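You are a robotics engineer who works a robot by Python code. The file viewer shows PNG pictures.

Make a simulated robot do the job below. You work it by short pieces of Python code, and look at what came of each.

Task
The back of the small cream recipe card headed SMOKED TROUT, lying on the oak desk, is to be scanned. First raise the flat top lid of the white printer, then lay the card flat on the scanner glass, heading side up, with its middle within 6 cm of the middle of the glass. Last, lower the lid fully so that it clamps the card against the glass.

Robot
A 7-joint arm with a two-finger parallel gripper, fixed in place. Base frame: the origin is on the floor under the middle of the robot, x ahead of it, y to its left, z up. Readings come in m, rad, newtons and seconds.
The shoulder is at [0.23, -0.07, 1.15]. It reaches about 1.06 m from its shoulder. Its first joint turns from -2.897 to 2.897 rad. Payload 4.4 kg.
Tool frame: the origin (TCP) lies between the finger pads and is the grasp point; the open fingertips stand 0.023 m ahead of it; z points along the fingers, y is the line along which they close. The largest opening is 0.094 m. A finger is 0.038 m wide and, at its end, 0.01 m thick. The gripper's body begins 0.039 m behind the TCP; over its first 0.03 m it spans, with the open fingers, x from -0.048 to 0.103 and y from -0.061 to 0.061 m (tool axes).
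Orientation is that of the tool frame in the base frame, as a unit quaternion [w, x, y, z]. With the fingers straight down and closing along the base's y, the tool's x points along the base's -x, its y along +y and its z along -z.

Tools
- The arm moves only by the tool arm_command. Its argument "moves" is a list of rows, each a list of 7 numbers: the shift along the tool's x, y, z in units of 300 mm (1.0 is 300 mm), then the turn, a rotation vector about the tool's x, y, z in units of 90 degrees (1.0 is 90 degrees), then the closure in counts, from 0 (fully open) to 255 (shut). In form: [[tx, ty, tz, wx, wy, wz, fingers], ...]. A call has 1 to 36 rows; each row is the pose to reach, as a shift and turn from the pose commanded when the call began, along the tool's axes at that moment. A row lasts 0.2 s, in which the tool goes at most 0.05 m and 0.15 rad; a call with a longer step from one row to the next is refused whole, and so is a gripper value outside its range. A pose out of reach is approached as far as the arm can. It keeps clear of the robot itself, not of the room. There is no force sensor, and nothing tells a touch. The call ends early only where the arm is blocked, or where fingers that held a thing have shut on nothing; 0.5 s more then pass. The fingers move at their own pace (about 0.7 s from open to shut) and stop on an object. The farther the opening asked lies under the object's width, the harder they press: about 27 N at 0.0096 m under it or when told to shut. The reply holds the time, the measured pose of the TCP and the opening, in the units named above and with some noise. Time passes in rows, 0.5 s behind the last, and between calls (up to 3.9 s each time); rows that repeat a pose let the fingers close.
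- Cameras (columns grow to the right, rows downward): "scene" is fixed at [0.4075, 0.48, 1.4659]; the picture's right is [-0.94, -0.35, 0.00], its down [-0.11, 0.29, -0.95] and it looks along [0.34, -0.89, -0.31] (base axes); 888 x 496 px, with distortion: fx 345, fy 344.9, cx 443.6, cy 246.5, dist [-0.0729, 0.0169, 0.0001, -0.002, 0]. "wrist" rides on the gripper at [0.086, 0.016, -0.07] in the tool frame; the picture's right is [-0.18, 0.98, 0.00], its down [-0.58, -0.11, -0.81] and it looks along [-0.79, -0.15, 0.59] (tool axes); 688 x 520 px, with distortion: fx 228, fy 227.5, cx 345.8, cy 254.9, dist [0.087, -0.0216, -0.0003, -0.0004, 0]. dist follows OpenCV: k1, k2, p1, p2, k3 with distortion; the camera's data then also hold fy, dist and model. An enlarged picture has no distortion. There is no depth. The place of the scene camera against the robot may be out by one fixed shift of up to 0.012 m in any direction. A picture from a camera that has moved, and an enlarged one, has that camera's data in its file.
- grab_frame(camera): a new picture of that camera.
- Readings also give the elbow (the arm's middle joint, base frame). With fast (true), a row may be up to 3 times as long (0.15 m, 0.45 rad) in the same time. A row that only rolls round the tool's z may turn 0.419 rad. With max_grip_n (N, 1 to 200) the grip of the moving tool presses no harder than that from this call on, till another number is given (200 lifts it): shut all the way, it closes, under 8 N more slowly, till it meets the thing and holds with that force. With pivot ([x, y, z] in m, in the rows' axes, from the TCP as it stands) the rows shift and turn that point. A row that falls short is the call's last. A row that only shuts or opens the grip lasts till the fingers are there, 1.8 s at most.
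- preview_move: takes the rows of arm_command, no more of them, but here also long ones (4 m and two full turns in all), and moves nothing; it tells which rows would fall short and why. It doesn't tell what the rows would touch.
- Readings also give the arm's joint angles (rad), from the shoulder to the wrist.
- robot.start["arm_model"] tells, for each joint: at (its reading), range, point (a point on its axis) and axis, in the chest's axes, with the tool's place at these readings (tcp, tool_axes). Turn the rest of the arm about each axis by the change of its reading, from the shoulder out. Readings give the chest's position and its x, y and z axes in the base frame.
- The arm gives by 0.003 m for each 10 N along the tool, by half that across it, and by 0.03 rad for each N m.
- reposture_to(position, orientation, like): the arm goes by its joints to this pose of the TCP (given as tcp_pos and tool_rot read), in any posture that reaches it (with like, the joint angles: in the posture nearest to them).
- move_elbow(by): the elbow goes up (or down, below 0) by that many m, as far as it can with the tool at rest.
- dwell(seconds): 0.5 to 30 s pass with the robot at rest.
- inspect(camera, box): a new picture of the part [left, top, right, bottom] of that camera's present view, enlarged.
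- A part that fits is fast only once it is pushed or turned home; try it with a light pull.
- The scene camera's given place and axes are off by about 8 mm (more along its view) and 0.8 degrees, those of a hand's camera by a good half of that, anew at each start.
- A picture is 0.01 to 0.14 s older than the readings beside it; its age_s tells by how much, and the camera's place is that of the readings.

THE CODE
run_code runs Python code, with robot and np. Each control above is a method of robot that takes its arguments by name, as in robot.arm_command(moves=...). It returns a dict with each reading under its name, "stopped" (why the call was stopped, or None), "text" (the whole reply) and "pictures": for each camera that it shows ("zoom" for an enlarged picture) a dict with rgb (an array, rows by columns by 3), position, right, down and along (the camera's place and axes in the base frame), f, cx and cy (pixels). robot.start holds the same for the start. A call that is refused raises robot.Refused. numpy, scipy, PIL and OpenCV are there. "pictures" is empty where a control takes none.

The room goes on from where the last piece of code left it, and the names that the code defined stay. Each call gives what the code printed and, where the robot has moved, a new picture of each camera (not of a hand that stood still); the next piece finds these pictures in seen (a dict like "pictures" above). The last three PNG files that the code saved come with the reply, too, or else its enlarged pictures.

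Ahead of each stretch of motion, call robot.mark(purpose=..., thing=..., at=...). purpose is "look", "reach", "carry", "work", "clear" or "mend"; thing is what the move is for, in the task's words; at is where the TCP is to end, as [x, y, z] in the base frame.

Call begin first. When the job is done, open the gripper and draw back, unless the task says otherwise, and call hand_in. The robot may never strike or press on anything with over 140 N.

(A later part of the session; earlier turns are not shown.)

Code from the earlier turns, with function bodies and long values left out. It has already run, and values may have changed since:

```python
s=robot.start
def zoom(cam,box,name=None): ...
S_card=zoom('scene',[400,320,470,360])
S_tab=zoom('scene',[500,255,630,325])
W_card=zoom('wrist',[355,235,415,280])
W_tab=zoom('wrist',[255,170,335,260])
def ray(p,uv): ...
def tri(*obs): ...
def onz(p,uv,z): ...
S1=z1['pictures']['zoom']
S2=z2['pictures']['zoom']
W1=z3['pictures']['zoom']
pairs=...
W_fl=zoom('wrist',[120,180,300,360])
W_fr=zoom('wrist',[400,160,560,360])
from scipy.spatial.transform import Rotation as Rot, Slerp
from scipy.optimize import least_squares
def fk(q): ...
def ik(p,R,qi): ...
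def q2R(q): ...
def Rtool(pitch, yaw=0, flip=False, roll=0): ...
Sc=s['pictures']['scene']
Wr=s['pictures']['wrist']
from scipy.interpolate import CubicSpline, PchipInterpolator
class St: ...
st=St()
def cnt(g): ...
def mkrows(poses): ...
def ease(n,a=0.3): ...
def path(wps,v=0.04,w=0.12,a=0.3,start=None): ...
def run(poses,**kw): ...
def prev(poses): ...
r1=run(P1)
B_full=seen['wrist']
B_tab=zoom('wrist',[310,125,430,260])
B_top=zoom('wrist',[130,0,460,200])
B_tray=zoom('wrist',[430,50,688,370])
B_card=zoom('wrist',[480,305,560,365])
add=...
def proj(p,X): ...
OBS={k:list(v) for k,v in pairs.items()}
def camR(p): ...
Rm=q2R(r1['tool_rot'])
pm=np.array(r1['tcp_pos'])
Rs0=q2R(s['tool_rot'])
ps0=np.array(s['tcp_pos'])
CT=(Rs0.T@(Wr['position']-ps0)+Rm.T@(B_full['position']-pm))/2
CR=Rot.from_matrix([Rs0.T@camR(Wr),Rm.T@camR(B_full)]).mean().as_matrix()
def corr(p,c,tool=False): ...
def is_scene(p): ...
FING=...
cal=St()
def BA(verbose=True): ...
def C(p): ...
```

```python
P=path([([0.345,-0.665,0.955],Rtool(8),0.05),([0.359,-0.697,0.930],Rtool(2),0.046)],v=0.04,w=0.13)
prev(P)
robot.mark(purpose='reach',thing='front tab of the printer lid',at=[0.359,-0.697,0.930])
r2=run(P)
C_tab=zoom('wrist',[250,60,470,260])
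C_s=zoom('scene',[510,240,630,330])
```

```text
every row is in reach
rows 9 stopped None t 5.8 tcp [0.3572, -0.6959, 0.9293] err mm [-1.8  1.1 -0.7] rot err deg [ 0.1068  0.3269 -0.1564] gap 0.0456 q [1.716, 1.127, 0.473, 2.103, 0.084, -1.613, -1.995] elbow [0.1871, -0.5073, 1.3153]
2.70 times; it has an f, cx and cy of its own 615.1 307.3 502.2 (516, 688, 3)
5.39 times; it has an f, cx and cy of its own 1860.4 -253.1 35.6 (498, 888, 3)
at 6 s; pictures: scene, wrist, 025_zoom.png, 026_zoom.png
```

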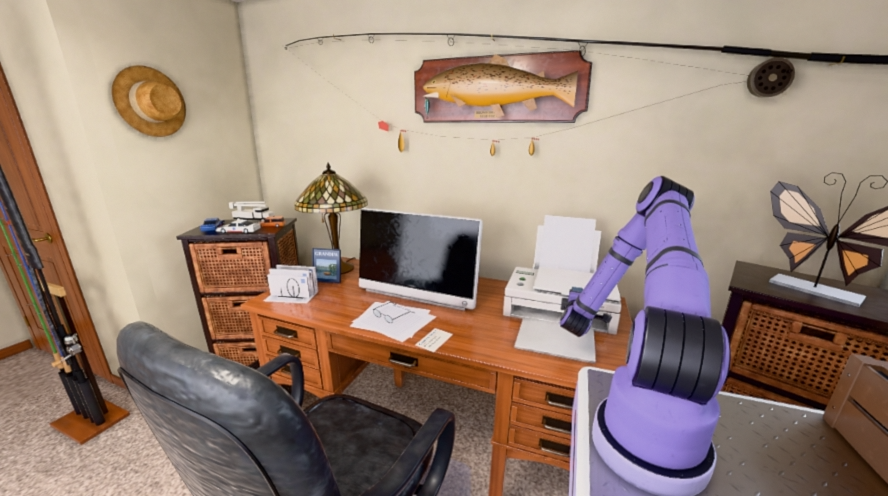

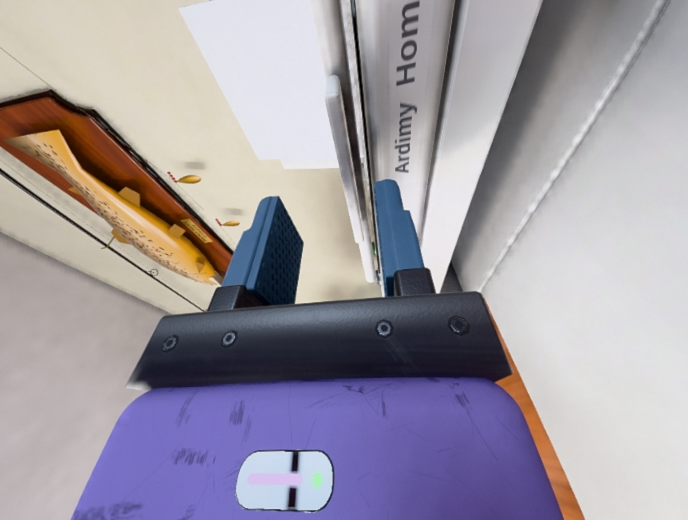

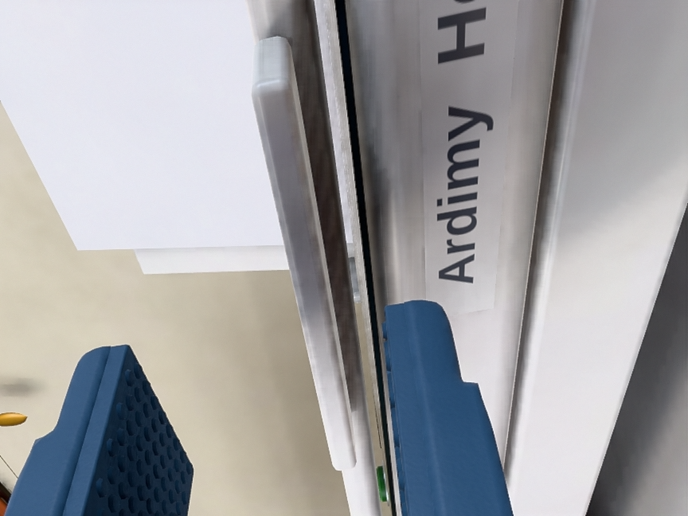

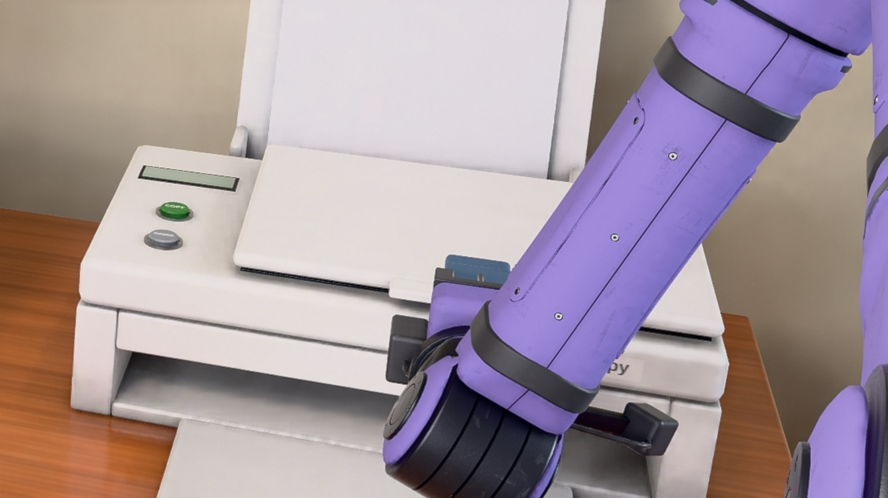

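```python
C_full=seen['wrist']
OBS['tab front -x'].append((C_tab,(254,90)))
OBS['tab front +x'].append((C_tab,(333,469)))
OBS['paper top -x'].append((C_full,(178.3,8.3)))
OBS['paper top +x']=[(S1,(378,32)),(C_tab,(77,249))]
OBS['#A foot']=[(S_tab,(496,336)),(B_tab,(426,149)),(C_tab,(473,283))]
OBS['#H foot']=[(S_tab,(584.5,349)),(B_tab,(425,32)),(C_tab,(484,58))]
FING+= [(C_tab,(129,345),1,-1,0.0456),(C_tab,(385,307),1,1,0.0456)]
BA()
cc=C(C_tab);print(cc['position'])
def ony(p,uv,y):
    o,d=ray(p,uv);return o+d*(y-o[1])/d[1]
def onx(p,uv,x):
    o,d=ray(p,uv);return o+d*(x-o[0])/d[0]
print('tab end',[onx(cc,uv,0.309) for uv in [(253,88),(290,86),(288,40),(260,40)]])
yf=cal.X['#A foot'][1]
print('front',[ony(cc,uv,yf) for uv in [(400,150),(420,150),(510,150),(548,150)]])
print('glass',[ony(cc,uv,-0.765) for uv in [(338,150),(352,150),(362,150)]])
```

```text
wrist [ 0.0061 -0.0032 -0.001  -0.0049  0.0016 -0.0073] scene [-0.0061 -0.0041  0.0072  0.0063  0.0035 -0.0023] ex [-0.0003  0.0011 -0.0004] cost 17.581328152020863
card TL(front,+x) [ 0.8608 -0.441   0.7848] [np.float64(0.0), np.float64(0.8), np.float64(0.2)]
card BL(front,-x) [ 0.7866 -0.4268  0.7843] [np.float64(0.1), np.float64(0.3), np.float64(0.2)]
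card BR(back,-x) [ 0.7631 -0.5515  0.7846] [np.float64(0.0), np.float64(0.1)]
card TR(back,+x) [ 0.837  -0.5654  0.7848] [np.float64(0.0), np.float64(0.2)]
paper corner [ 0.9096 -0.4417  0.7843] [np.float64(0.1), np.float64(0.2), np.float64(0.4)]
green [ 0.5675 -0.8557  0.9106] [np.float64(0.5), np.float64(1.1), np.float64(0.3)]
grey [ 0.5679 -0.8012  0.91  ] [np.float64(0.2), np.float64(0.9), np.float64(0.3)]
lid front -x [ 0.2054 -0.7607  0.9219] [np.float64(0.6), np.float64(2.1), np.float64(1.5)]
lid front +x [ 0.5138 -0.7638  0.921 ] [np.float64(0.8), np.float64(0.7), np.float64(0.5)]
lid back -x [ 0.206  -0.9832  0.9233] [np.float64(0.6), np.float64(1.4), np.float64(1.2)]
tab back -x [ 0.3092 -0.7588  0.9234] [np.float64(1.0), np.float64(0.9), np.float64(0.4)]
tab back +x [ 0.4093 -0.7592  0.9228] [np.float64(0.7), np.float64(0.6), np.float64(1.0)]
tab front -x [ 0.3096 -0.7401  0.9228] [np.float64(0.7), np.float64(0.3), np.float64(1.2), np.float64(0.5)]
tab front +x [ 0.4089 -0.7404  0.9234] [np.float64(0.7), np.float64(1.3), np.float64(0.6), np.float64(0.8)]
tray front -x [ 0.2805 -0.5424  0.7911] [np.float64(0.5), np.float64(1.2), np.float64(0.6)]
tray front +x [ 0.5388 -0.5416  0.7925] [np.float64(2.2), np.float64(1.0), np.float64(1.0)]
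printer foot front -x [ 0.1994 -0.7498  0.7874] [np.float64(0.7), np.float64(0.7)]
desk back -x [ 0.1317 -1.1004  0.7831] [np.float64(1.6), np.float64(1.5)]
feed top -x [ 0.2749 -1.0884  1.0829] [np.float64(0.4), np.float64(0.2), np.float64(0.2)]
paper top -x [ 0.3007 -1.0962  1.1296] [np.float64(0.4), np.float64(1.3), np.float64(0.1), np.float64(1.9)]
paper top +x [ 0.5153 -1.094   1.13  ] [np.float64(2.1), np.float64(0.6)]
#A foot [ 0.3614 -0.7504  0.8839] [np.float64(0.8), np.float64(2.7), np.float64(0.2)]
#H foot [ 0.3159 -0.7499  0.884 ] [np.float64(0.3), np.float64(1.7), np.float64(0.2)]
finger [ 0.0774 -0.3036]
finger [ 0.1179 -0.0174]
finger [0.0044 0.118 ]
finger [-0.0159  0.0249]
finger [-0.0799  0.1102]
finger [-0.1487 -0.0476]
finger [-0.0005 -0.0055]
[ 0.2708 -0.6254  0.9107]
tab end [array([ 0.309 , -0.7383,  0.923 ]), array([ 0.309 , -0.736 ,  0.9169]), array([ 0.309 , -0.7565,  0.917 ]), array([ 0.309 , -0.7597,  0.9222])]
front [array([ 0.3286, -0.7504,  0.899 ]), array([ 0.3293, -0.7504,  0.8952]), array([ 0.3326, -0.7504,  0.8779]), array([ 0.334 , -0.7504,  0.8706])]
glass [array([ 0.3328, -0.765 ,  0.9108]), array([ 0.3334, -0.765 ,  0.9078]), array([ 0.3338, -0.765 ,  0.9057])]
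at 6 s; pictures: none, as the robot has not moved
```

```python
H=np.array([-0.985,0.913])
def lidpt(u,w,al,H=None):
    H=globals()['H'] if H is None else H
    a=np.radians(al);return np.array([H[0]+u*np.cos(a)-w*np.sin(a),H[1]+u*np.sin(a)+w*np.cos(a)])
def byL(L,pitch,g,x=0.359):
    R=Rtool(pitch);return (np.array([x,L[0],L[1]])-R@[0,g/2,0.023],R,g)
th=PchipInterpolator([0,10,30,55,75,100,110],[2,5,20,37,44,48,48])
P=[byL((-0.724,0.908),2,0.040),byL((-0.734,0.911),2,0.032),byL((-0.743,0.913),2,0.032),byL((-0.747,0.9145),2,0.032),byL((-0.750,0.918),2,0.032),byL((-0.754,0.923),2.5,0.032)]
for al in [3.5,6.5,10.5,15,20,25,30,35,40,45,49.5,53,55]:
    P.append(byL(lidpt(0.231,0.004,al),float(th(al)),0.032))
pr=prev(P)
if 'every row is in reach' in pr['text']:
    robot.mark(purpose='work',thing='flat top lid of the white printer (raise it)',at=[float(v) for v in P[-1][0]])
    r3=run(P)
    D_tab=zoom('wrist',[200,30,470,290])
    D_s=zoom('scene',[495,205,645,325])
```

```text
every row is in reach
rows 19 stopped None t 9.9 tcp [0.3591, -0.8462, 1.1322] err mm [0.1    0.8409 1.0617] rot err deg [0.1263 0.     0.    ] gap 0.0321 q [1.585, 0.675, 0.304, 1.677, 1.148, -0.321, -2.716] elbow [0.2381, -0.3947, 1.4877]
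2.08 times; it has an f, cx and cy of its own 474.9 364.7 442.8 (516, 688, 3)
4.03 times; it has an f, cx and cy of its own 1391.0 -79.0 171.9 (498, 888, 3)
at 10 s; pictures: scene, wrist, 030_zoom.png, 031_zoom.png
```

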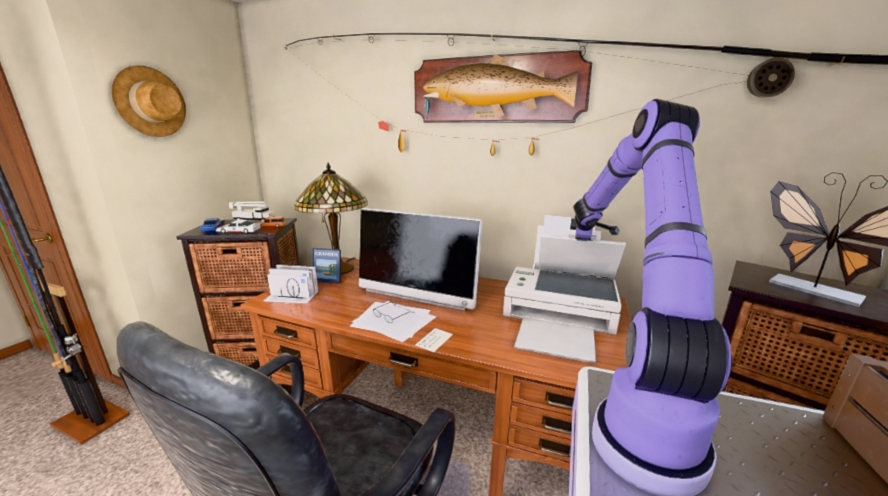

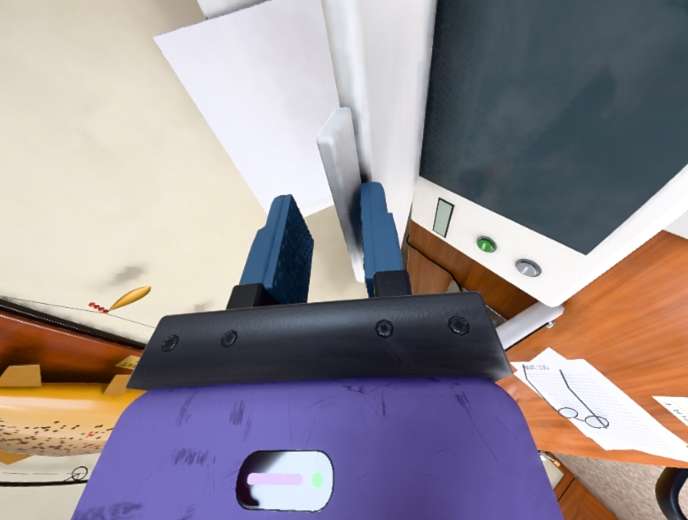

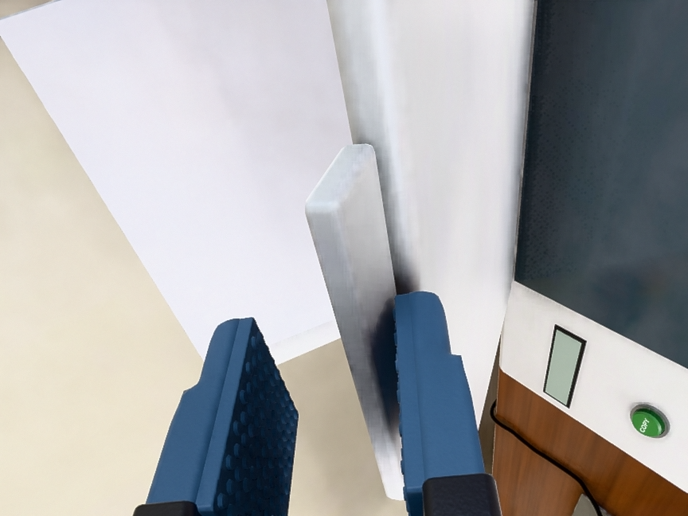

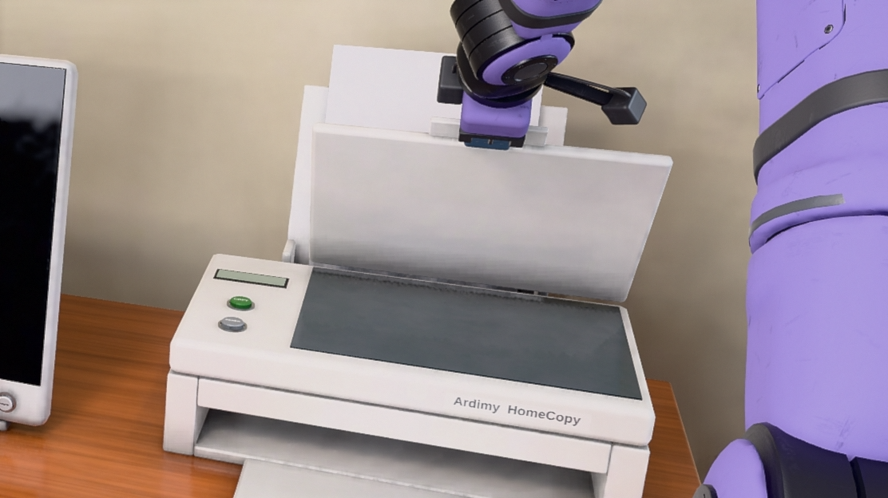

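```python
D_full=seen['wrist']
D_card=zoom('wrist',[490,320,688,480])
D_gl=zoom('wrist',[400,150,620,320])
cc=C(D_tab)
pts=[onx(cc,uv,0.309) for uv in [(305,207),(338,208),(373,146),(346,146)]]
print(pts)
for u,w in [(0.2467,0.010),(0.248,0.004),(0.2285,0.004),(0.2253,0.0092)]:print(lidpt(u,w,55))
P=[byL(lidpt(0.231,0.004,al),float(th(al)),0.032) for al in [57,61,66,71,76,81,85,89,92,94,95]]
pr=prev(P);print({k:v for k,v in pr.items() if k!='text'})
```

```text
3.43 times; it has an f, cx and cy of its own 782.0 -434.8 -206.6 (516, 688, 3)
3.08 times; it has an f, cx and cy of its own 702.4 -131.2 317.1 (516, 688, 3)
[array([ 0.309 , -0.8484,  1.1228]), array([ 0.309 , -0.8433,  1.1197]), array([ 0.309 , -0.8555,  1.1034]), array([ 0.309 , -0.8603,  1.106 ])]
[-0.8517  1.1208]
[-0.846   1.1184]
[-0.8572  1.1025]
[-0.8633  1.1028]
every row is in reach
{'stopped': None, 'every row is in reach': '', 'pictures': {}}
at 10 s; pictures: scene, wrist, 033_zoom.png, 034_zoom.png
```

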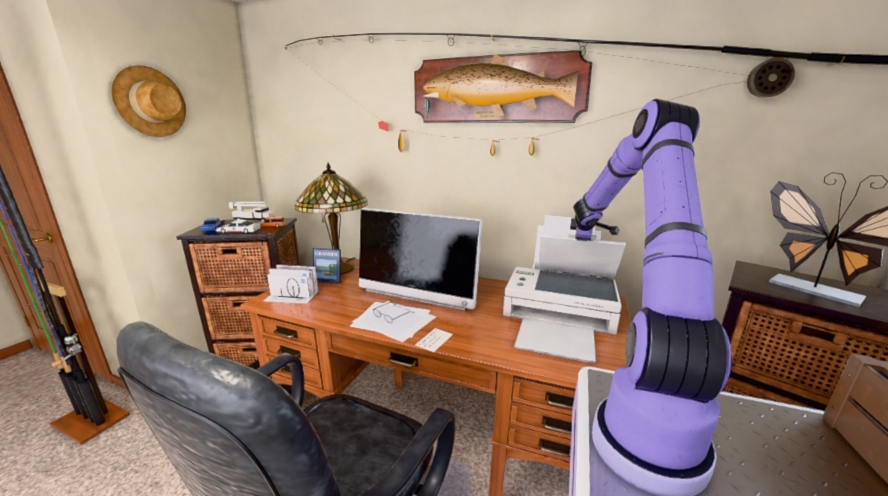

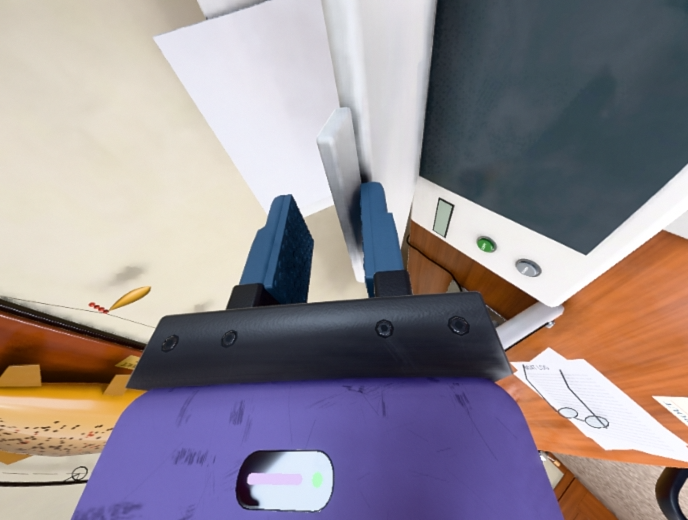

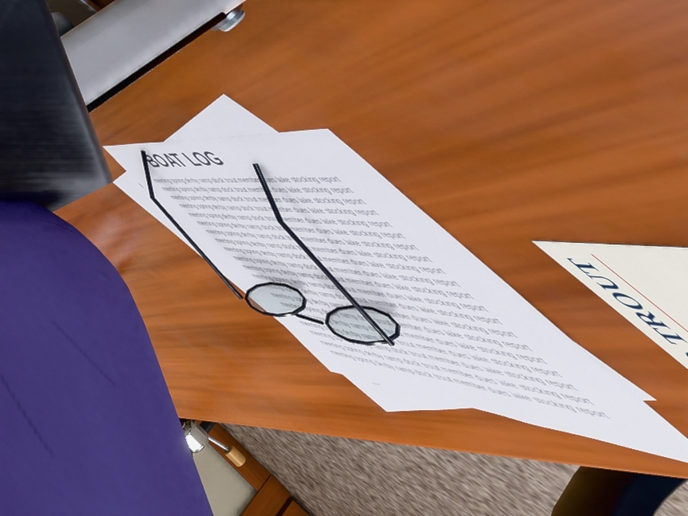

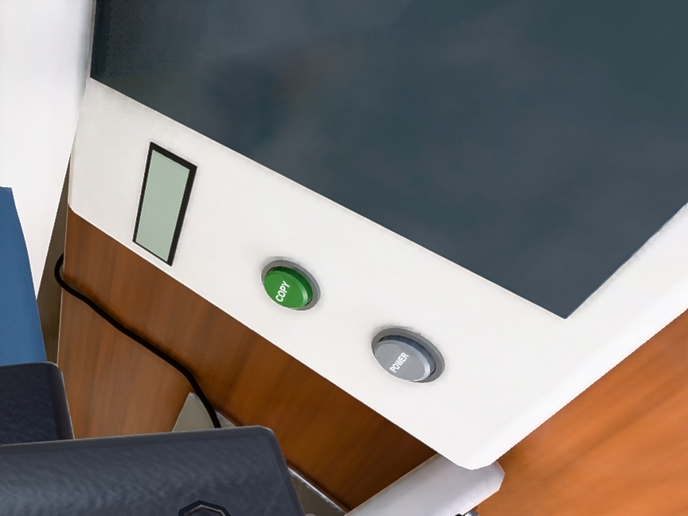

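```python
H=np.array([-0.985,0.916])
P=[byL(lidpt(0.2295,0.001,al),float(th(al)),0.032) for al in [57,61,65.5,70,74,77.5,80.5,83,85]]
robot.mark(purpose='work',thing='flat top lid of the white printer (raise it)',at=[float(v) for v in byL(lidpt(0.2295,0.001,97),48,0.032)[0]])
r4=run(P)
if np.linalg.norm(np.array(r4['tcp_pos'])-st.p)<0.003 and not r4['stopped']:
    P=[byL(lidpt(0.2295,0.001,al),float(th(al)),0.032) for al in [86.5,88.5,90.5,92]]
    r4=run(P)
E_tab=zoom('wrist',[200,30,470,290])
E_s=zoom('scene',[495,190,645,325])
```

```text
rows 9 stopped None t 13.1 tcp [0.3587, -0.9602, 1.1725] err mm [-0.3     1.4275  0.1106] rot err deg [0.1024 0.0427 0.1063] gap 0.0318 q [1.049, 0.97, -0.761, 1.117, 0.887, 0.536, -1.918] elbow [0.408, -0.4329, 1.3885]
rows 4 stopped None t 14.4 tcp [0.3584, -0.9864, 1.1724] err mm [-0.6     3.8284 -0.6869] rot err deg [0.6356 0.0832 0.2135] gap 0.0325 q [1.096, 1.045, -0.787, 0.949, 0.852, 0.646, -1.829] elbow [0.3961, -0.4543, 1.3583]
2.08 times; it has an f, cx and cy of its own 474.9 364.7 442.8 (516, 688, 3)
3.58 times; it has an f, cx and cy of its own 1235.5 -20.5 208.4 (498, 888, 3)
at 14 s; pictures: scene, wrist, 039_zoom.png, 040_zoom.png
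```

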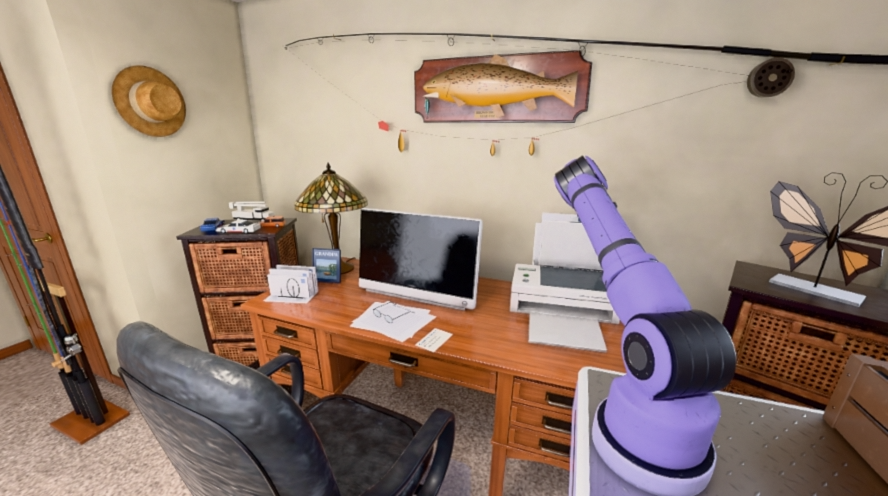

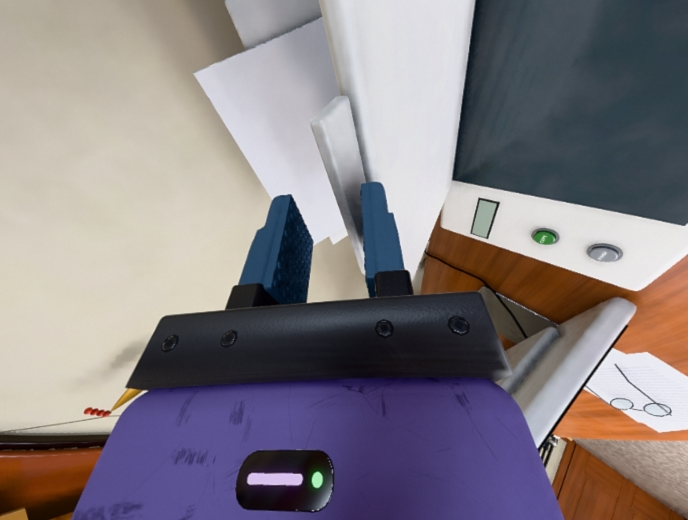

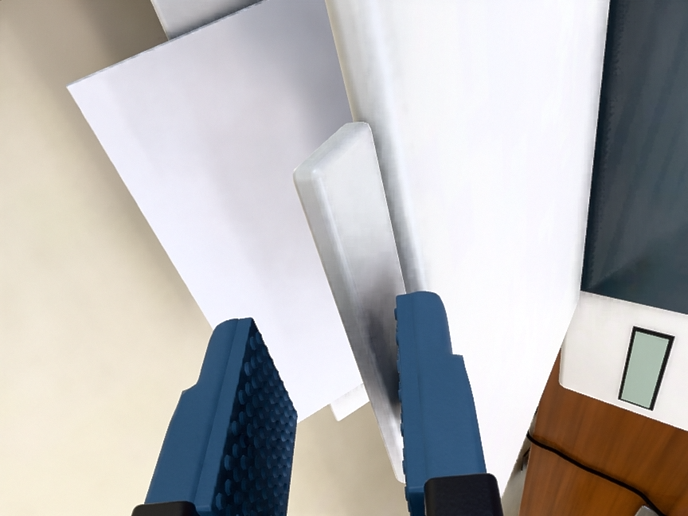

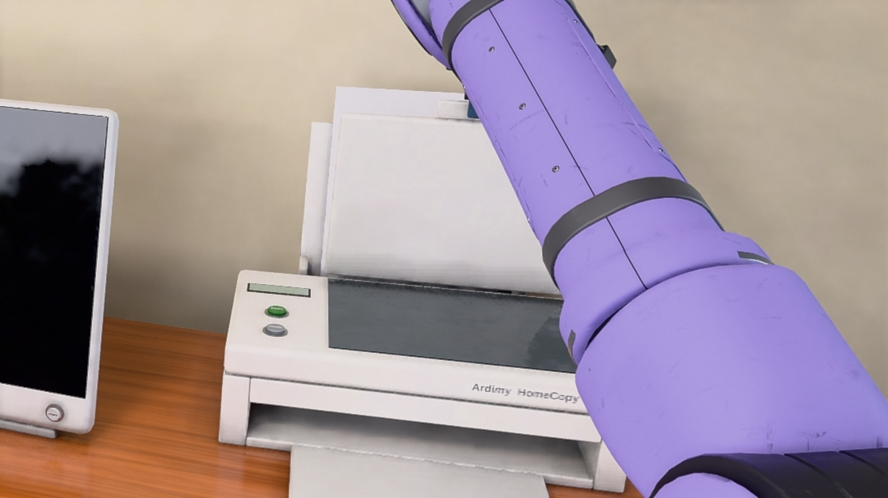

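```python
E_full=seen['wrist'];E_scene=seen['scene']
E_gl=zoom('wrist',[420,150,688,340])
E_s2=zoom('scene',[495,255,645,365])
cc=C(E_tab)
for x in (0.30,0.305,0.309):
    pts=[onx(cc,uv,x) for uv in [(293,173),(316,172),(370,125),(348,124)]]
    d=pts[1]-pts[2];print(pts,np.degrees(np.arctan2(d[2],d[1])))
print('paper',tri((C(E_tab),(66,88)),(C(E_s),(480,90))))
print('glass before',[onz(C(D_s),uv,0.908) for uv in [(291,346),(642,398),(620,307),(313,267)]],tri((C(D_s),(291,346)),(C(D_gl),(565,318))))
print('glass now',[onz(C(E_s),uv,0.908) for uv in [(329,346),(328,279)]])
print('green now',onz(C(E_s),(275.5,310),0.9106),'grey',onz(C(E_s),(274.5,328),0.910))
print('green now',onz(C(E_full),(543,238),0.9106),'grey',onz(C(E_full),(603,254),0.910))
```

```text
2.77 times; it has an f, cx and cy of its own 631.4 -192.9 284.0 (516, 688, 3)
4.36 times; it has an f, cx and cy of its own 1505.0 -124.0 -37.1 (498, 888, 3)
[array([ 0.3   , -0.9816,  1.1671]), array([ 0.3   , -0.9784,  1.1655]), array([ 0.3   , -0.9808,  1.1516]), array([ 0.3   , -0.9847,  1.1524])] 80.22028201047671
[array([ 0.305 , -0.9915,  1.16  ]), array([ 0.305 , -0.9878,  1.1582]), array([ 0.305 , -0.9906,  1.1419]), array([ 0.305 , -0.9951,  1.1429])] 80.22028201047647
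[array([ 0.309 , -0.9995,  1.1544]), array([ 0.309 , -0.9953,  1.1524]), array([ 0.309 , -0.9984,  1.1342]), array([ 0.309 , -1.0035,  1.1353])] 80.22028201047661
paper (array([ 0.3509, -1.3095,  1.0943]), array([0.0118, 0.0118]))
glass before [array([ 0.5082, -0.7706,  0.908 ]), array([ 0.2095, -0.7713,  0.908 ]), array([ 0.2082, -0.9841,  0.908 ]), array([ 0.5088, -0.9844,  0.908 ])] (array([ 0.5083, -0.7711,  0.9079]), array([0.0002, 0.0002]))
glass now [array([ 0.4918, -0.8237,  0.908 ]), array([ 0.5131, -1.0327,  0.908 ])]
green now [ 0.5601 -0.9003  0.9106] grey [ 0.554  -0.8477  0.91  ]
green now [ 0.5572 -0.9017  0.9106] grey [ 0.5507 -0.8468  0.91  ]
at 14 s; pictures: 042_zoom.png, 043_zoom.png
```

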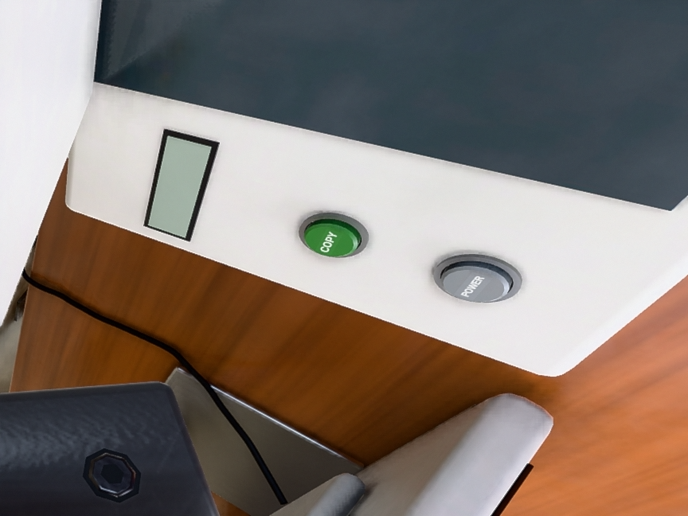

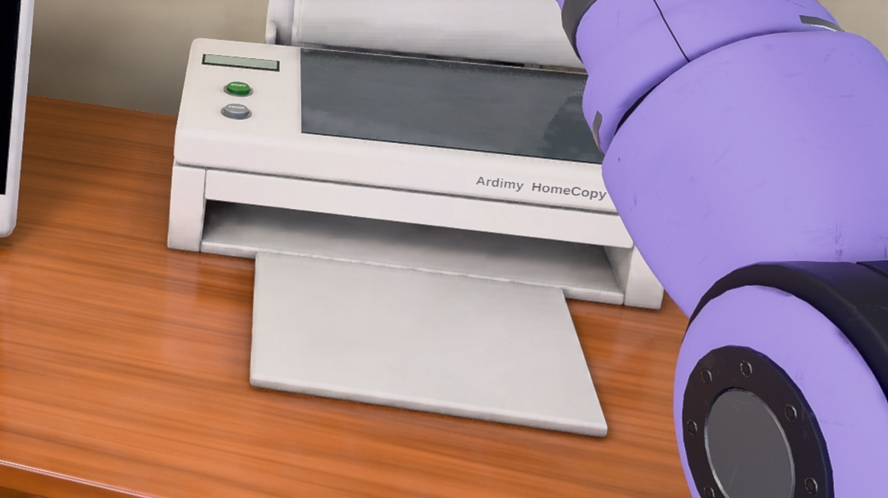

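```python
OBS['green'].append((D_gl,(285,289)));OBS['grey'].append((D_gl,(402,360)))
OBS['card TR(back,+x)'].append((D_card,(531,240)))
OBS['paper top -x'].append((D_full,(153.3,37.6)))
OBS['#glassFL']=[(D_s,(291,346)),(D_gl,(565,318))]
OBS['#lcd1']=[(S_tab,(105,130)),(D_gl,(171,266)),(B_tab,(232,396))]
OBS['#lcd2']=[(S_tab,(224,146)),(D_gl,(198,167))]
OBS['#lcd3']=[(S_tab,(229,129)),(D_gl,(150,141))]
OBS['paper c2']=[(S2,(588,173)),(D_card,(328,129)),(W_card,(5,359))]
OBS['paper c3']=[(S_card,(156,215)),(D_card,(657,400)),(W_card,(380,356))]
OBS['paper c4']=[(S2,(557,136)),(D_card,(223,94))]
OBS['paper c5']=[(S2,(116,227)),(D_card,(387,411)),(W1,(618,428))]
BA()
X=cal.X
def fitpose(obs,full=True):
    c=np.array([0.409,-0.90,0.784])
    def tf(v,x): return c+Rot.from_rotvec(v[3:]).apply(np.array(x)-c)+v[:3]
    def f(v):
        r=[(proj(C(p),tf(v,x))-uv)/p['f']*np.linalg.norm(x-p['position'])*1e3 for x,p,uv in obs]
        return np.r_[np.concatenate(r),(0 if full else 1e6)*v[2:5]]
    r=least_squares(f,np.zeros(6));print('shift',r.x[:3],'turn deg',np.degrees(r.x[3:]),'res',r.fun.round(1))
    return (lambda x:tf(r.x,x)),r.x
obsE=[(X['green'],E_gl,(330,239)),(X['grey'],E_gl,(474,284)),(X['#glassFL'],E_gl,(672,210)),(X['#lcd1'],E_gl,(190,241)),(X['#lcd2'],E_gl,(219,141)),(X['#lcd3'],E_gl,(164,129)),
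(X['green'],E_s2,(238,87)),(X['grey'],E_s2,(236,109)),(X['#glassFL'],E_s2,(302,131)),(X['#A foot'],E_s2,(476,185)),(X['tray front -x'],E_s2,(606,430)),(X['tray front +x'],E_s2,(251,380))]
tfE,vE=fitpose(obsE)
print('hinge mid',tfE([0.359,-0.985,0.916]))
cc=C(E_tab)
Rp=Rot.from_rotvec(vE[3:])
def lid3(tf,x,u,w,al): 
    y,z=lidpt(u,w,al,np.array([-0.985,0.916]));return tf([x,y,z])
for al in (72,74,75,76,77,78,80):
    print(al,proj(cc,lid3(tfE,0.309,0.2467,0.007,al)),proj(cc,lid3(tfE,0.309,0.2285,0.001,al)),proj(cc,lid3(tfE,0.409,0.2467,0.007,al)),lid3(tfE,0.359,0.23,0.001,al))
print('L',np.array(r4['tcp_pos'])+q2R(r4['tool_rot'])@[0,0.016,0.023])
print('slot ceiling',ony(C(S_tab),(78,337),-0.752),ony(C(S_tab),(745,447),-0.752),ony(C(C_full),(500,110),-0.752),'floor',ony(C(S_tab),(75,405),-0.752))
```

```text
wrist [ 0.006  -0.0029 -0.0014 -0.0046  0.0022 -0.0063] scene [-0.0052 -0.0026  0.0064  0.0075  0.0027 -0.0021] ex [-0.0003  0.0012 -0.0005] cost 20.94664488810021
card TL(front,+x) [ 0.8606 -0.4404  0.7851] [np.float64(0.1), np.float64(0.9), np.float64(0.1)]
card BL(front,-x) [ 0.7863 -0.4261  0.7846] [np.float64(0.1), np.float64(0.4), np.float64(0.0)]
card BR(back,-x) [ 0.7629 -0.5509  0.7849] [np.float64(0.0), np.float64(0.1)]
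card TR(back,+x) [ 0.8371 -0.5654  0.7847] [np.float64(0.0), np.float64(0.7), np.float64(0.3)]
paper corner [ 0.9093 -0.4411  0.7847] [np.float64(0.0), np.float64(0.2), np.float64(0.2)]
green [ 0.5675 -0.8553  0.9107] [np.float64(0.7), np.float64(1.4), np.float64(0.5), np.float64(0.1)]
grey [ 0.5676 -0.8001  0.9104] [np.float64(0.4), np.float64(0.9), np.float64(0.7), np.float64(0.3)]
lid front -x [ 0.2053 -0.7603  0.9218] [np.float64(0.7), np.float64(2.2), np.float64(1.5)]
lid front +x [ 0.5137 -0.7633  0.921 ] [np.float64(0.7), np.float64(0.6), np.float64(0.4)]
lid back -x [ 0.2059 -0.9829  0.9232] [np.float64(0.7), np.float64(1.6), np.float64(0.9)]
tab back -x [ 0.3092 -0.7584  0.9234] [np.float64(1.1), np.float64(1.0), np.float64(0.3)]
tab back +x [ 0.4092 -0.7588  0.9228] [np.float64(0.6), np.float64(0.6), np.float64(1.0)]
tab front -x [ 0.3095 -0.7397  0.9228] [np.float64(0.8), np.float64(0.3), np.float64(1.2), np.float64(0.5)]
tab front +x [ 0.4088 -0.74    0.9234] [np.float64(0.7), np.float64(1.2), np.float64(0.6), np.float64(0.8)]
tray front -x [ 0.2805 -0.5417  0.7912] [np.float64(0.6), np.float64(1.1), np.float64(0.7)]
tray front +x [ 0.5387 -0.541   0.7928] [np.float64(2.2), np.float64(1.0), np.float64(1.0)]
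printer foot front -x [ 0.1994 -0.7493  0.7873] [np.float64(0.5), np.float64(0.4)]
desk back -x [ 0.1317 -1.1     0.7828] [np.float64(2.2), np.float64(2.1)]
feed top -x [ 0.2747 -1.0883  1.0826] [np.float64(0.5), np.float64(0.0), np.float64(0.3)]
paper top -x [ 0.301  -1.0966  1.1293] [np.float64(0.4), np.float64(1.7), np.float64(0.7), np.float64(2.0), np.float64(1.5)]
paper top +x [ 0.5156 -1.0949  1.13  ] [np.float64(1.8), np.float64(0.6)]
#A foot [ 0.3613 -0.7501  0.8838] [np.float64(0.7), np.float64(2.8), np.float64(0.2)]
#H foot [ 0.3158 -0.7496  0.8839] [np.float64(0.3), np.float64(1.7), np.float64(0.3)]
#glassFL [ 0.5083 -0.7705  0.9083] [np.float64(0.3), np.float64(0.1)]
#lcd1 [ 0.6046 -0.9159  0.9078] [np.float64(0.9), np.float64(0.3), np.float64(0.8)]
#lcd2 [ 0.5289 -0.9155  0.9075] [np.float64(0.3), np.float64(0.3)]
#lcd3 [ 0.5289 -0.9439  0.908 ] [np.float64(0.1), np.float64(0.1)]
paper c2 [ 0.8655 -0.6463  0.7849] [np.float64(0.0), np.float64(0.1), np.float64(0.2)]
paper c3 [ 0.8923 -0.4786  0.7847] [np.float64(0.2), np.float64(1.1), np.float64(0.7)]
paper c4 [ 0.9074 -0.6885  0.7855] [np.float64(0.1), np.float64(0.1)]
paper c5 [ 1.1412 -0.4613  0.785 ] [np.float64(0.2), np.float64(0.5), np.float64(0.8)]
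finger [ 0.1141 -0.2621]
finger [ 0.1205 -0.0237]
finger [-0.0344  0.0738]
finger [-0.0018  0.0598]
finger [-0.0828  0.0713]
finger [-0.1707 -0.023 ]
finger [ 0.0456 -0.0368]
shift [-0.0052 -0.0609  0.0004] turn deg [-0.1932  0.327   5.6064] res [-0.5  0.4 -0.8 -0.2 -0.2  0.7 -0.1 -0.   1.2  1.1 -0.3 -0.2  0.8  0.6  0.5  1.1  0.7  0.8 -0.  -0.2  0.5  0.6  0.  -0.6  0.  -0.   0. ]
hinge mid [ 0.363  -1.0499  0.9169]
72 [351.7189 180.1429] [423.0861 128.4163] [434.8368 498.8529] [ 0.3574 -0.9794  1.1358]
74 [309.9173 182.2627] [383.6703 132.8404] [410.7205 491.8963] [ 0.3582 -0.987   1.1381]
75 [290.8226 182.9356] [365.372  134.6779] [399.2561 488.2802] [ 0.3586 -0.9908  1.1392]
76 [272.8582 183.3734] [347.9726 136.2819] [388.1821 484.5813] [ 0.3589 -0.9947  1.1402]
77 [255.9709 183.5917] [331.4416 137.6644] [377.4941 480.8063] [ 0.3593 -0.9986  1.1411]
78 [240.1095 183.6056] [315.7487 138.8367] [367.1868 476.9615] [ 0.3597 -1.0025  1.142 ]
80 [211.2694 183.0755] [286.7576 140.5943] [347.6928 469.0868] [ 0.3605 -1.0103  1.1435]
L [ 0.3584 -0.9899  1.1446]
slot ceiling [ 0.5892 -0.752   0.8395] [ 0.2298 -0.752   0.84  ] [ 0.3369 -0.752   0.8405] floor [ 0.5881 -0.752   0.7945]
at 14 s; pictures: none, as the robot has not moved
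```

```python
L0=np.array([-0.990,1.1446])
P=[byL(L0+[0.001,0],47,0.038),byL(L0+[0.008,-0.003],47,0.05),byL(L0+[0.016,-0.006],47,0.06)]
robot.mark(purpose='clear',thing='flat top lid of the white printer',at=[float(v) for v in P[-1][0]])
r5=run(P)
F_tab=zoom('wrist',[200,30,470,290])
```

```text
rows 3 stopped None t 15.5 tcp [0.3597, -0.9797, 1.1747] err mm [ 0.7     0.5546 -1.1811] rot err deg [ 0.0359  0.32   -0.1261] gap 0.0598 q [1.077, 1.018, -0.78, 1.007, 0.857, 0.602, -1.852] elbow [0.3971, -0.4452, 1.3693]
2.08 times; it has an f, cx and cy of its own 474.9 364.7 442.8 (516, 688, 3)
at 15 s; pictures: scene, wrist, 045_zoom.png
```

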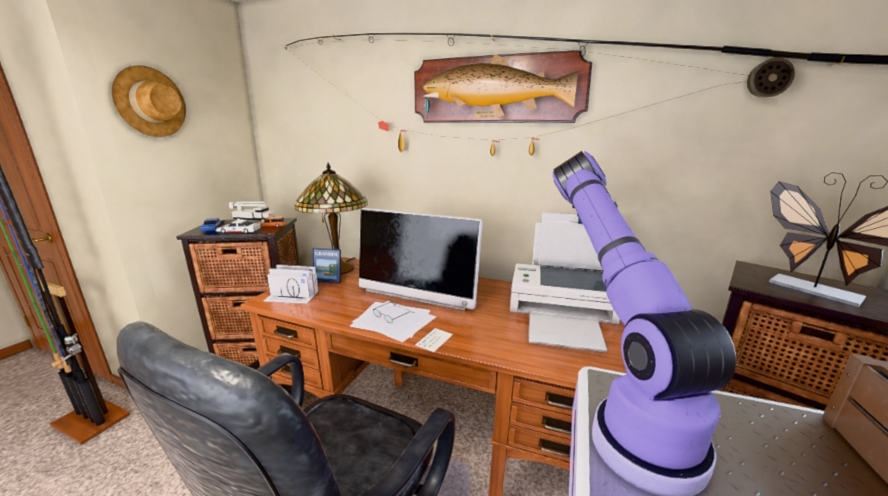

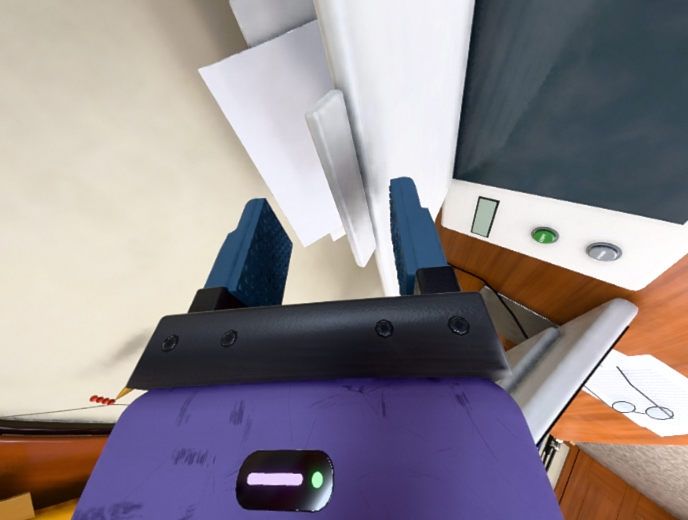

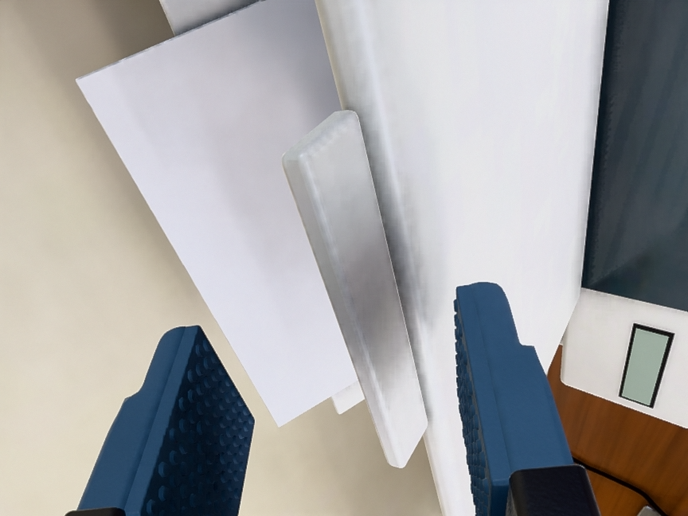

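```python
tfE,vE=fitpose(obsE,False)
yawE=np.degrees(vE[5])
pre=tfE([0.409,-0.708,0.873]);print(pre)
P=path([([0.368,-0.88,1.165],Rtool(40,1),0.075),([0.382,-0.765,1.00],Rtool(14,4),0.092),(pre,Rtool(0,yawE),0.092)],v=0.042,w=0.12)
pr=prev(P)
for p,R,g in P:print(p,p+R@[0,g/2+0.01,0.023])
if 'every row is in reach' in pr['text']:
    robot.mark(purpose='mend',thing='white printer (slid back; reach its front)',at=[float(v) for v in pre])
    r6=run(P)
    G_w=zoom('wrist',[170,20,560,310])
    G_s=zoom('scene',[495,205,645,365])
```

```text
shift [-0.0047 -0.0606 -0.    ] turn deg [-0.      0.      5.6778] res [-0.6  0.8 -0.8  0.4  0.1  0.9 -0.3  0.4  1.2  1.2 -0.4 -0.2  1.2  0.   0.9  0.4  1.1  0.3  0.2 -0.   0.5  0.7  0.1 -1.7 -0.  -0.   0. ]
[ 0.3853 -0.7696  0.873 ]
every row is in reach
[ 0.3595 -0.9746  1.1758] [ 0.3595 -0.961   1.1314]
[ 0.3606 -0.9618  1.1755] [ 0.3605 -0.948   1.1304]
[ 0.3625 -0.9386  1.174 ] [ 0.3624 -0.9248  1.1275]
[ 0.3653 -0.9078  1.1703] [ 0.3651 -0.8942  1.1216]
[ 0.3683 -0.8775  1.1644] [ 0.368  -0.8648  1.113 ]
[ 0.3712 -0.8489  1.1493] [ 0.371  -0.8388  1.0959]
[ 0.3742 -0.8206  1.1226] [ 0.374  -0.8141  1.0672]
[ 0.377  -0.7954  1.0883] [ 0.377  -0.7932  1.0312]
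[ 0.3795 -0.7762  1.0505] [ 0.3796 -0.7787  0.992 ]
[ 0.3814 -0.7659  1.0133] [ 0.3819 -0.773   0.9538]
[ 0.3828 -0.765   0.9791] [ 0.3837 -0.7765  0.9197]
[ 0.3839 -0.7655  0.9439] [ 0.3852 -0.7811  0.8855]
[ 0.3847 -0.7666  0.9127] [ 0.3864 -0.7856  0.8553]
[ 0.3851 -0.768   0.8905] [ 0.3871 -0.7892  0.8338]
[ 0.3852 -0.7691  0.8783] [ 0.3874 -0.7915  0.8221]
[ 0.3853 -0.7696  0.873 ] [ 0.3875 -0.7925  0.817 ]
rows 16 stopped None t 19.3 tcp [0.3846, -0.7681, 0.8737] err mm [-0.6718  1.4789  0.7   ] rot err deg [ 0.0729  0.1658 -0.1674] gap 0.0907 q [1.525, 1.225, 0.251, 1.829, 0.033, -1.482, -1.813] elbow [0.2618, -0.5223, 1.272]
1.86 times; it has an f, cx and cy of its own 423.0 311.9 412.1 (516, 688, 3)
3.01 times; it has an f, cx and cy of its own 1039.6 51.6 128.5 (498, 888, 3)
at 19 s; pictures: scene, wrist, 049_zoom.png, 050_zoom.png
```

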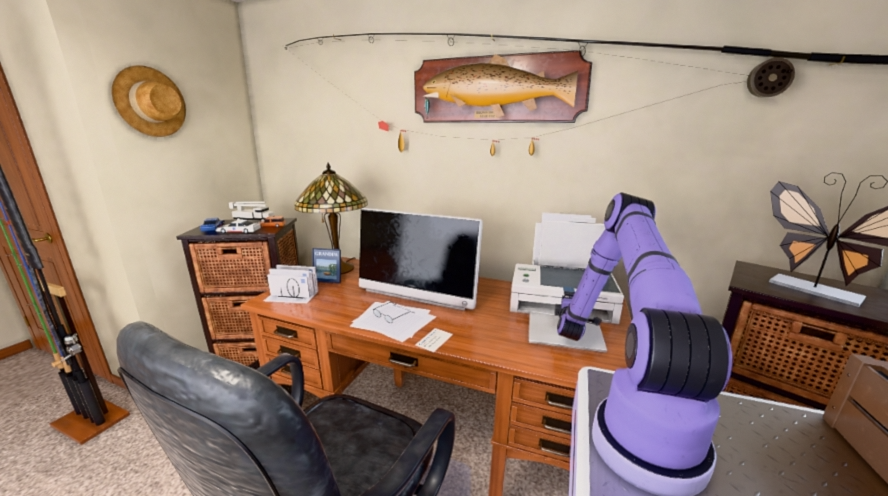

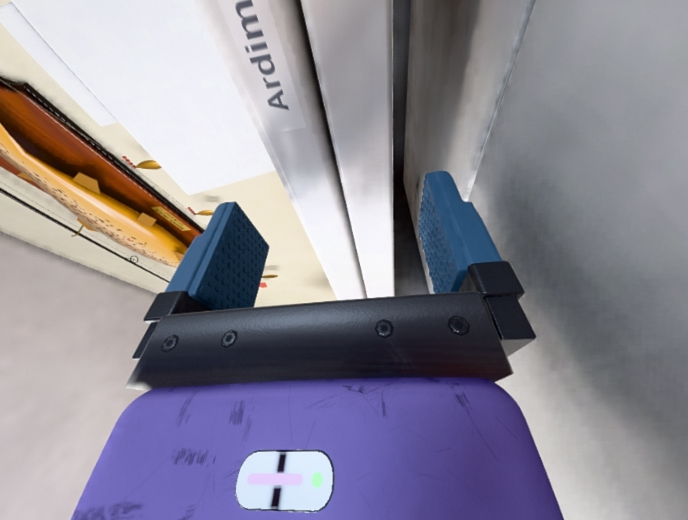

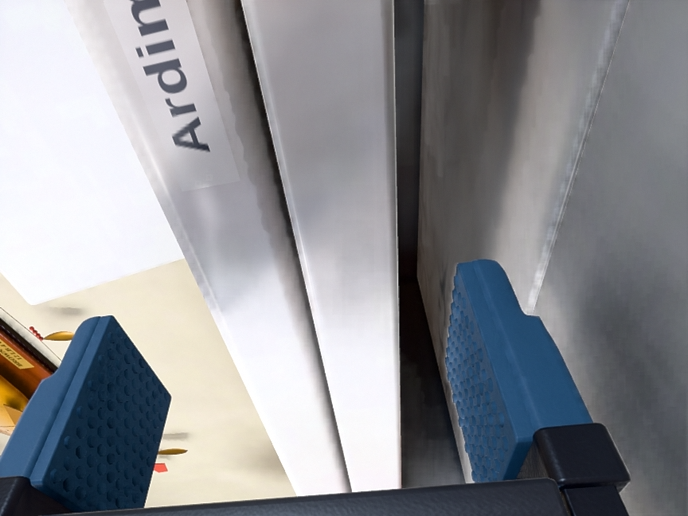

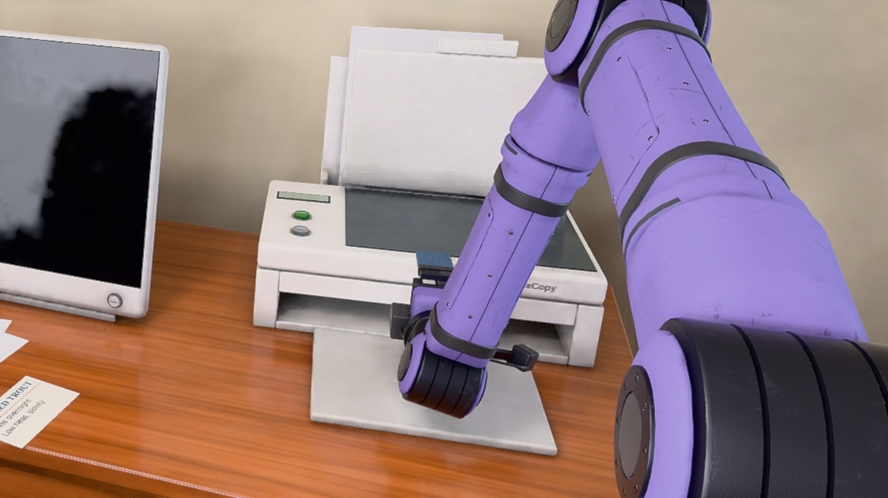

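```python
cc=C(G_w)
print(proj(cc,tfE(X['#A foot'])))
def onplane(p,uv,x0,n):
    o,d=ray(p,uv);return o+d*((x0-o)@n)/(d@n)
nE=Rot.from_rotvec(vE[3:]).apply([0,1,0])
top=onplane(cc,(215,320),tfE([0.409,-0.757,0.9]),nE);bot=onplane(cc,(398,280),tfE([0.409,-0.752,0.9]),nE)
print(top,bot)
assert abs(top[2]-0.907)<0.004 and abs(bot[2]-0.84)<0.004
gp=tfE([0.409,-0.7465,0.873])
robot.mark(purpose='mend',thing='white printer (grip its front)',at=[float(v) for v in gp])
P=path([(gp,Rtool(0,yawE),0.088)],v=0.015)+[(gp,Rtool(0,yawE),0.0)]
r7=run(P)
```

```text
[210.4517 156.0735]
[ 0.3982 -0.8175  0.9047] [ 0.3879 -0.8135  0.839 ]
rows 5 stopped None t 21.3 tcp [0.3877, -0.8061, 0.8717] err mm [-1.3808  1.79   -1.3   ] rot err deg [ 0.2347  0.1738 -0.1674] gap 0.0669 q [1.522, 1.243, 0.248, 1.721, 0.033, -1.389, -1.813] elbow [0.2634, -0.5265, 1.2626]
at 21 s; pictures: scene, wrist
```

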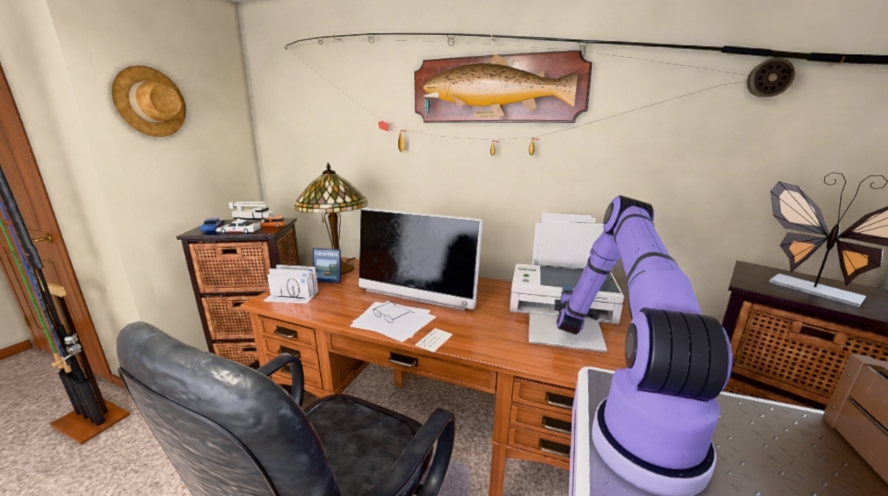

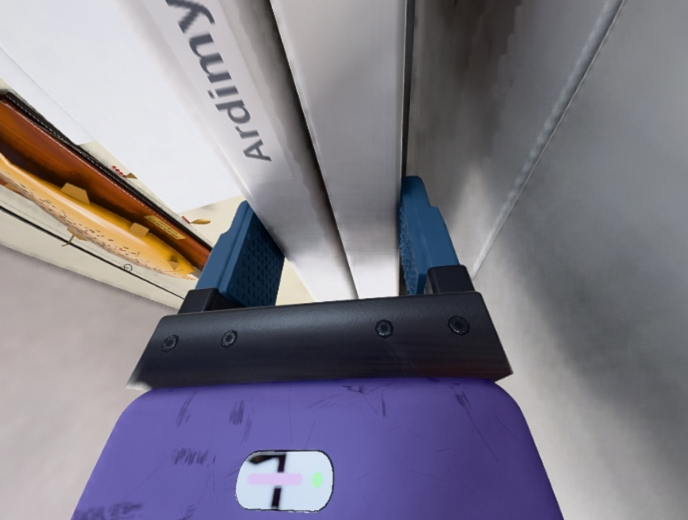

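```python
tgt=np.array([0.410,-0.7435,0.873])
robot.mark(purpose='mend',thing='white printer (pull it back to its place)',at=[float(v) for v in tgt])
P=path([(tgt,Rtool(0,-0.5),0.0)],v=0.011)
r8=run(P)
H_s=zoom('scene',[495,205,645,365])
H_w=zoom('wrist',[170,20,560,310])
for k in ('green','grey','#glassFL','tray front +x','tray front -x','paper top +x'):print(k,proj(C(H_s),X[k]))
```

```text
rows 9 stopped None t 23.4 tcp [0.4076, -0.7442, 0.8715] err mm [-2.4 -0.7 -1.5] rot err deg [-0.0004 -0.081  -0.0673] gap 0.0669 q [1.484, 1.232, 0.302, 1.859, 0.192, -1.566, -1.861] elbow [0.2812, -0.5202, 1.2683]
3.01 times; it has an f, cx and cy of its own 1039.6 51.6 128.5 (498, 888, 3)
1.86 times; it has an f, cx and cy of its own 423.0 311.9 412.1 (516, 688, 3)
green [290.4625 225.2277]
grey [284.1706 240.9873]
#glassFL [327.9924 258.4278]
tray front +x [267.3731 431.5132]
tray front -x [519.914 484.684]
paper top +x [360.7606  33.3063]
at 23 s; pictures: scene, wrist, 055_zoom.png, 056_zoom.png
```

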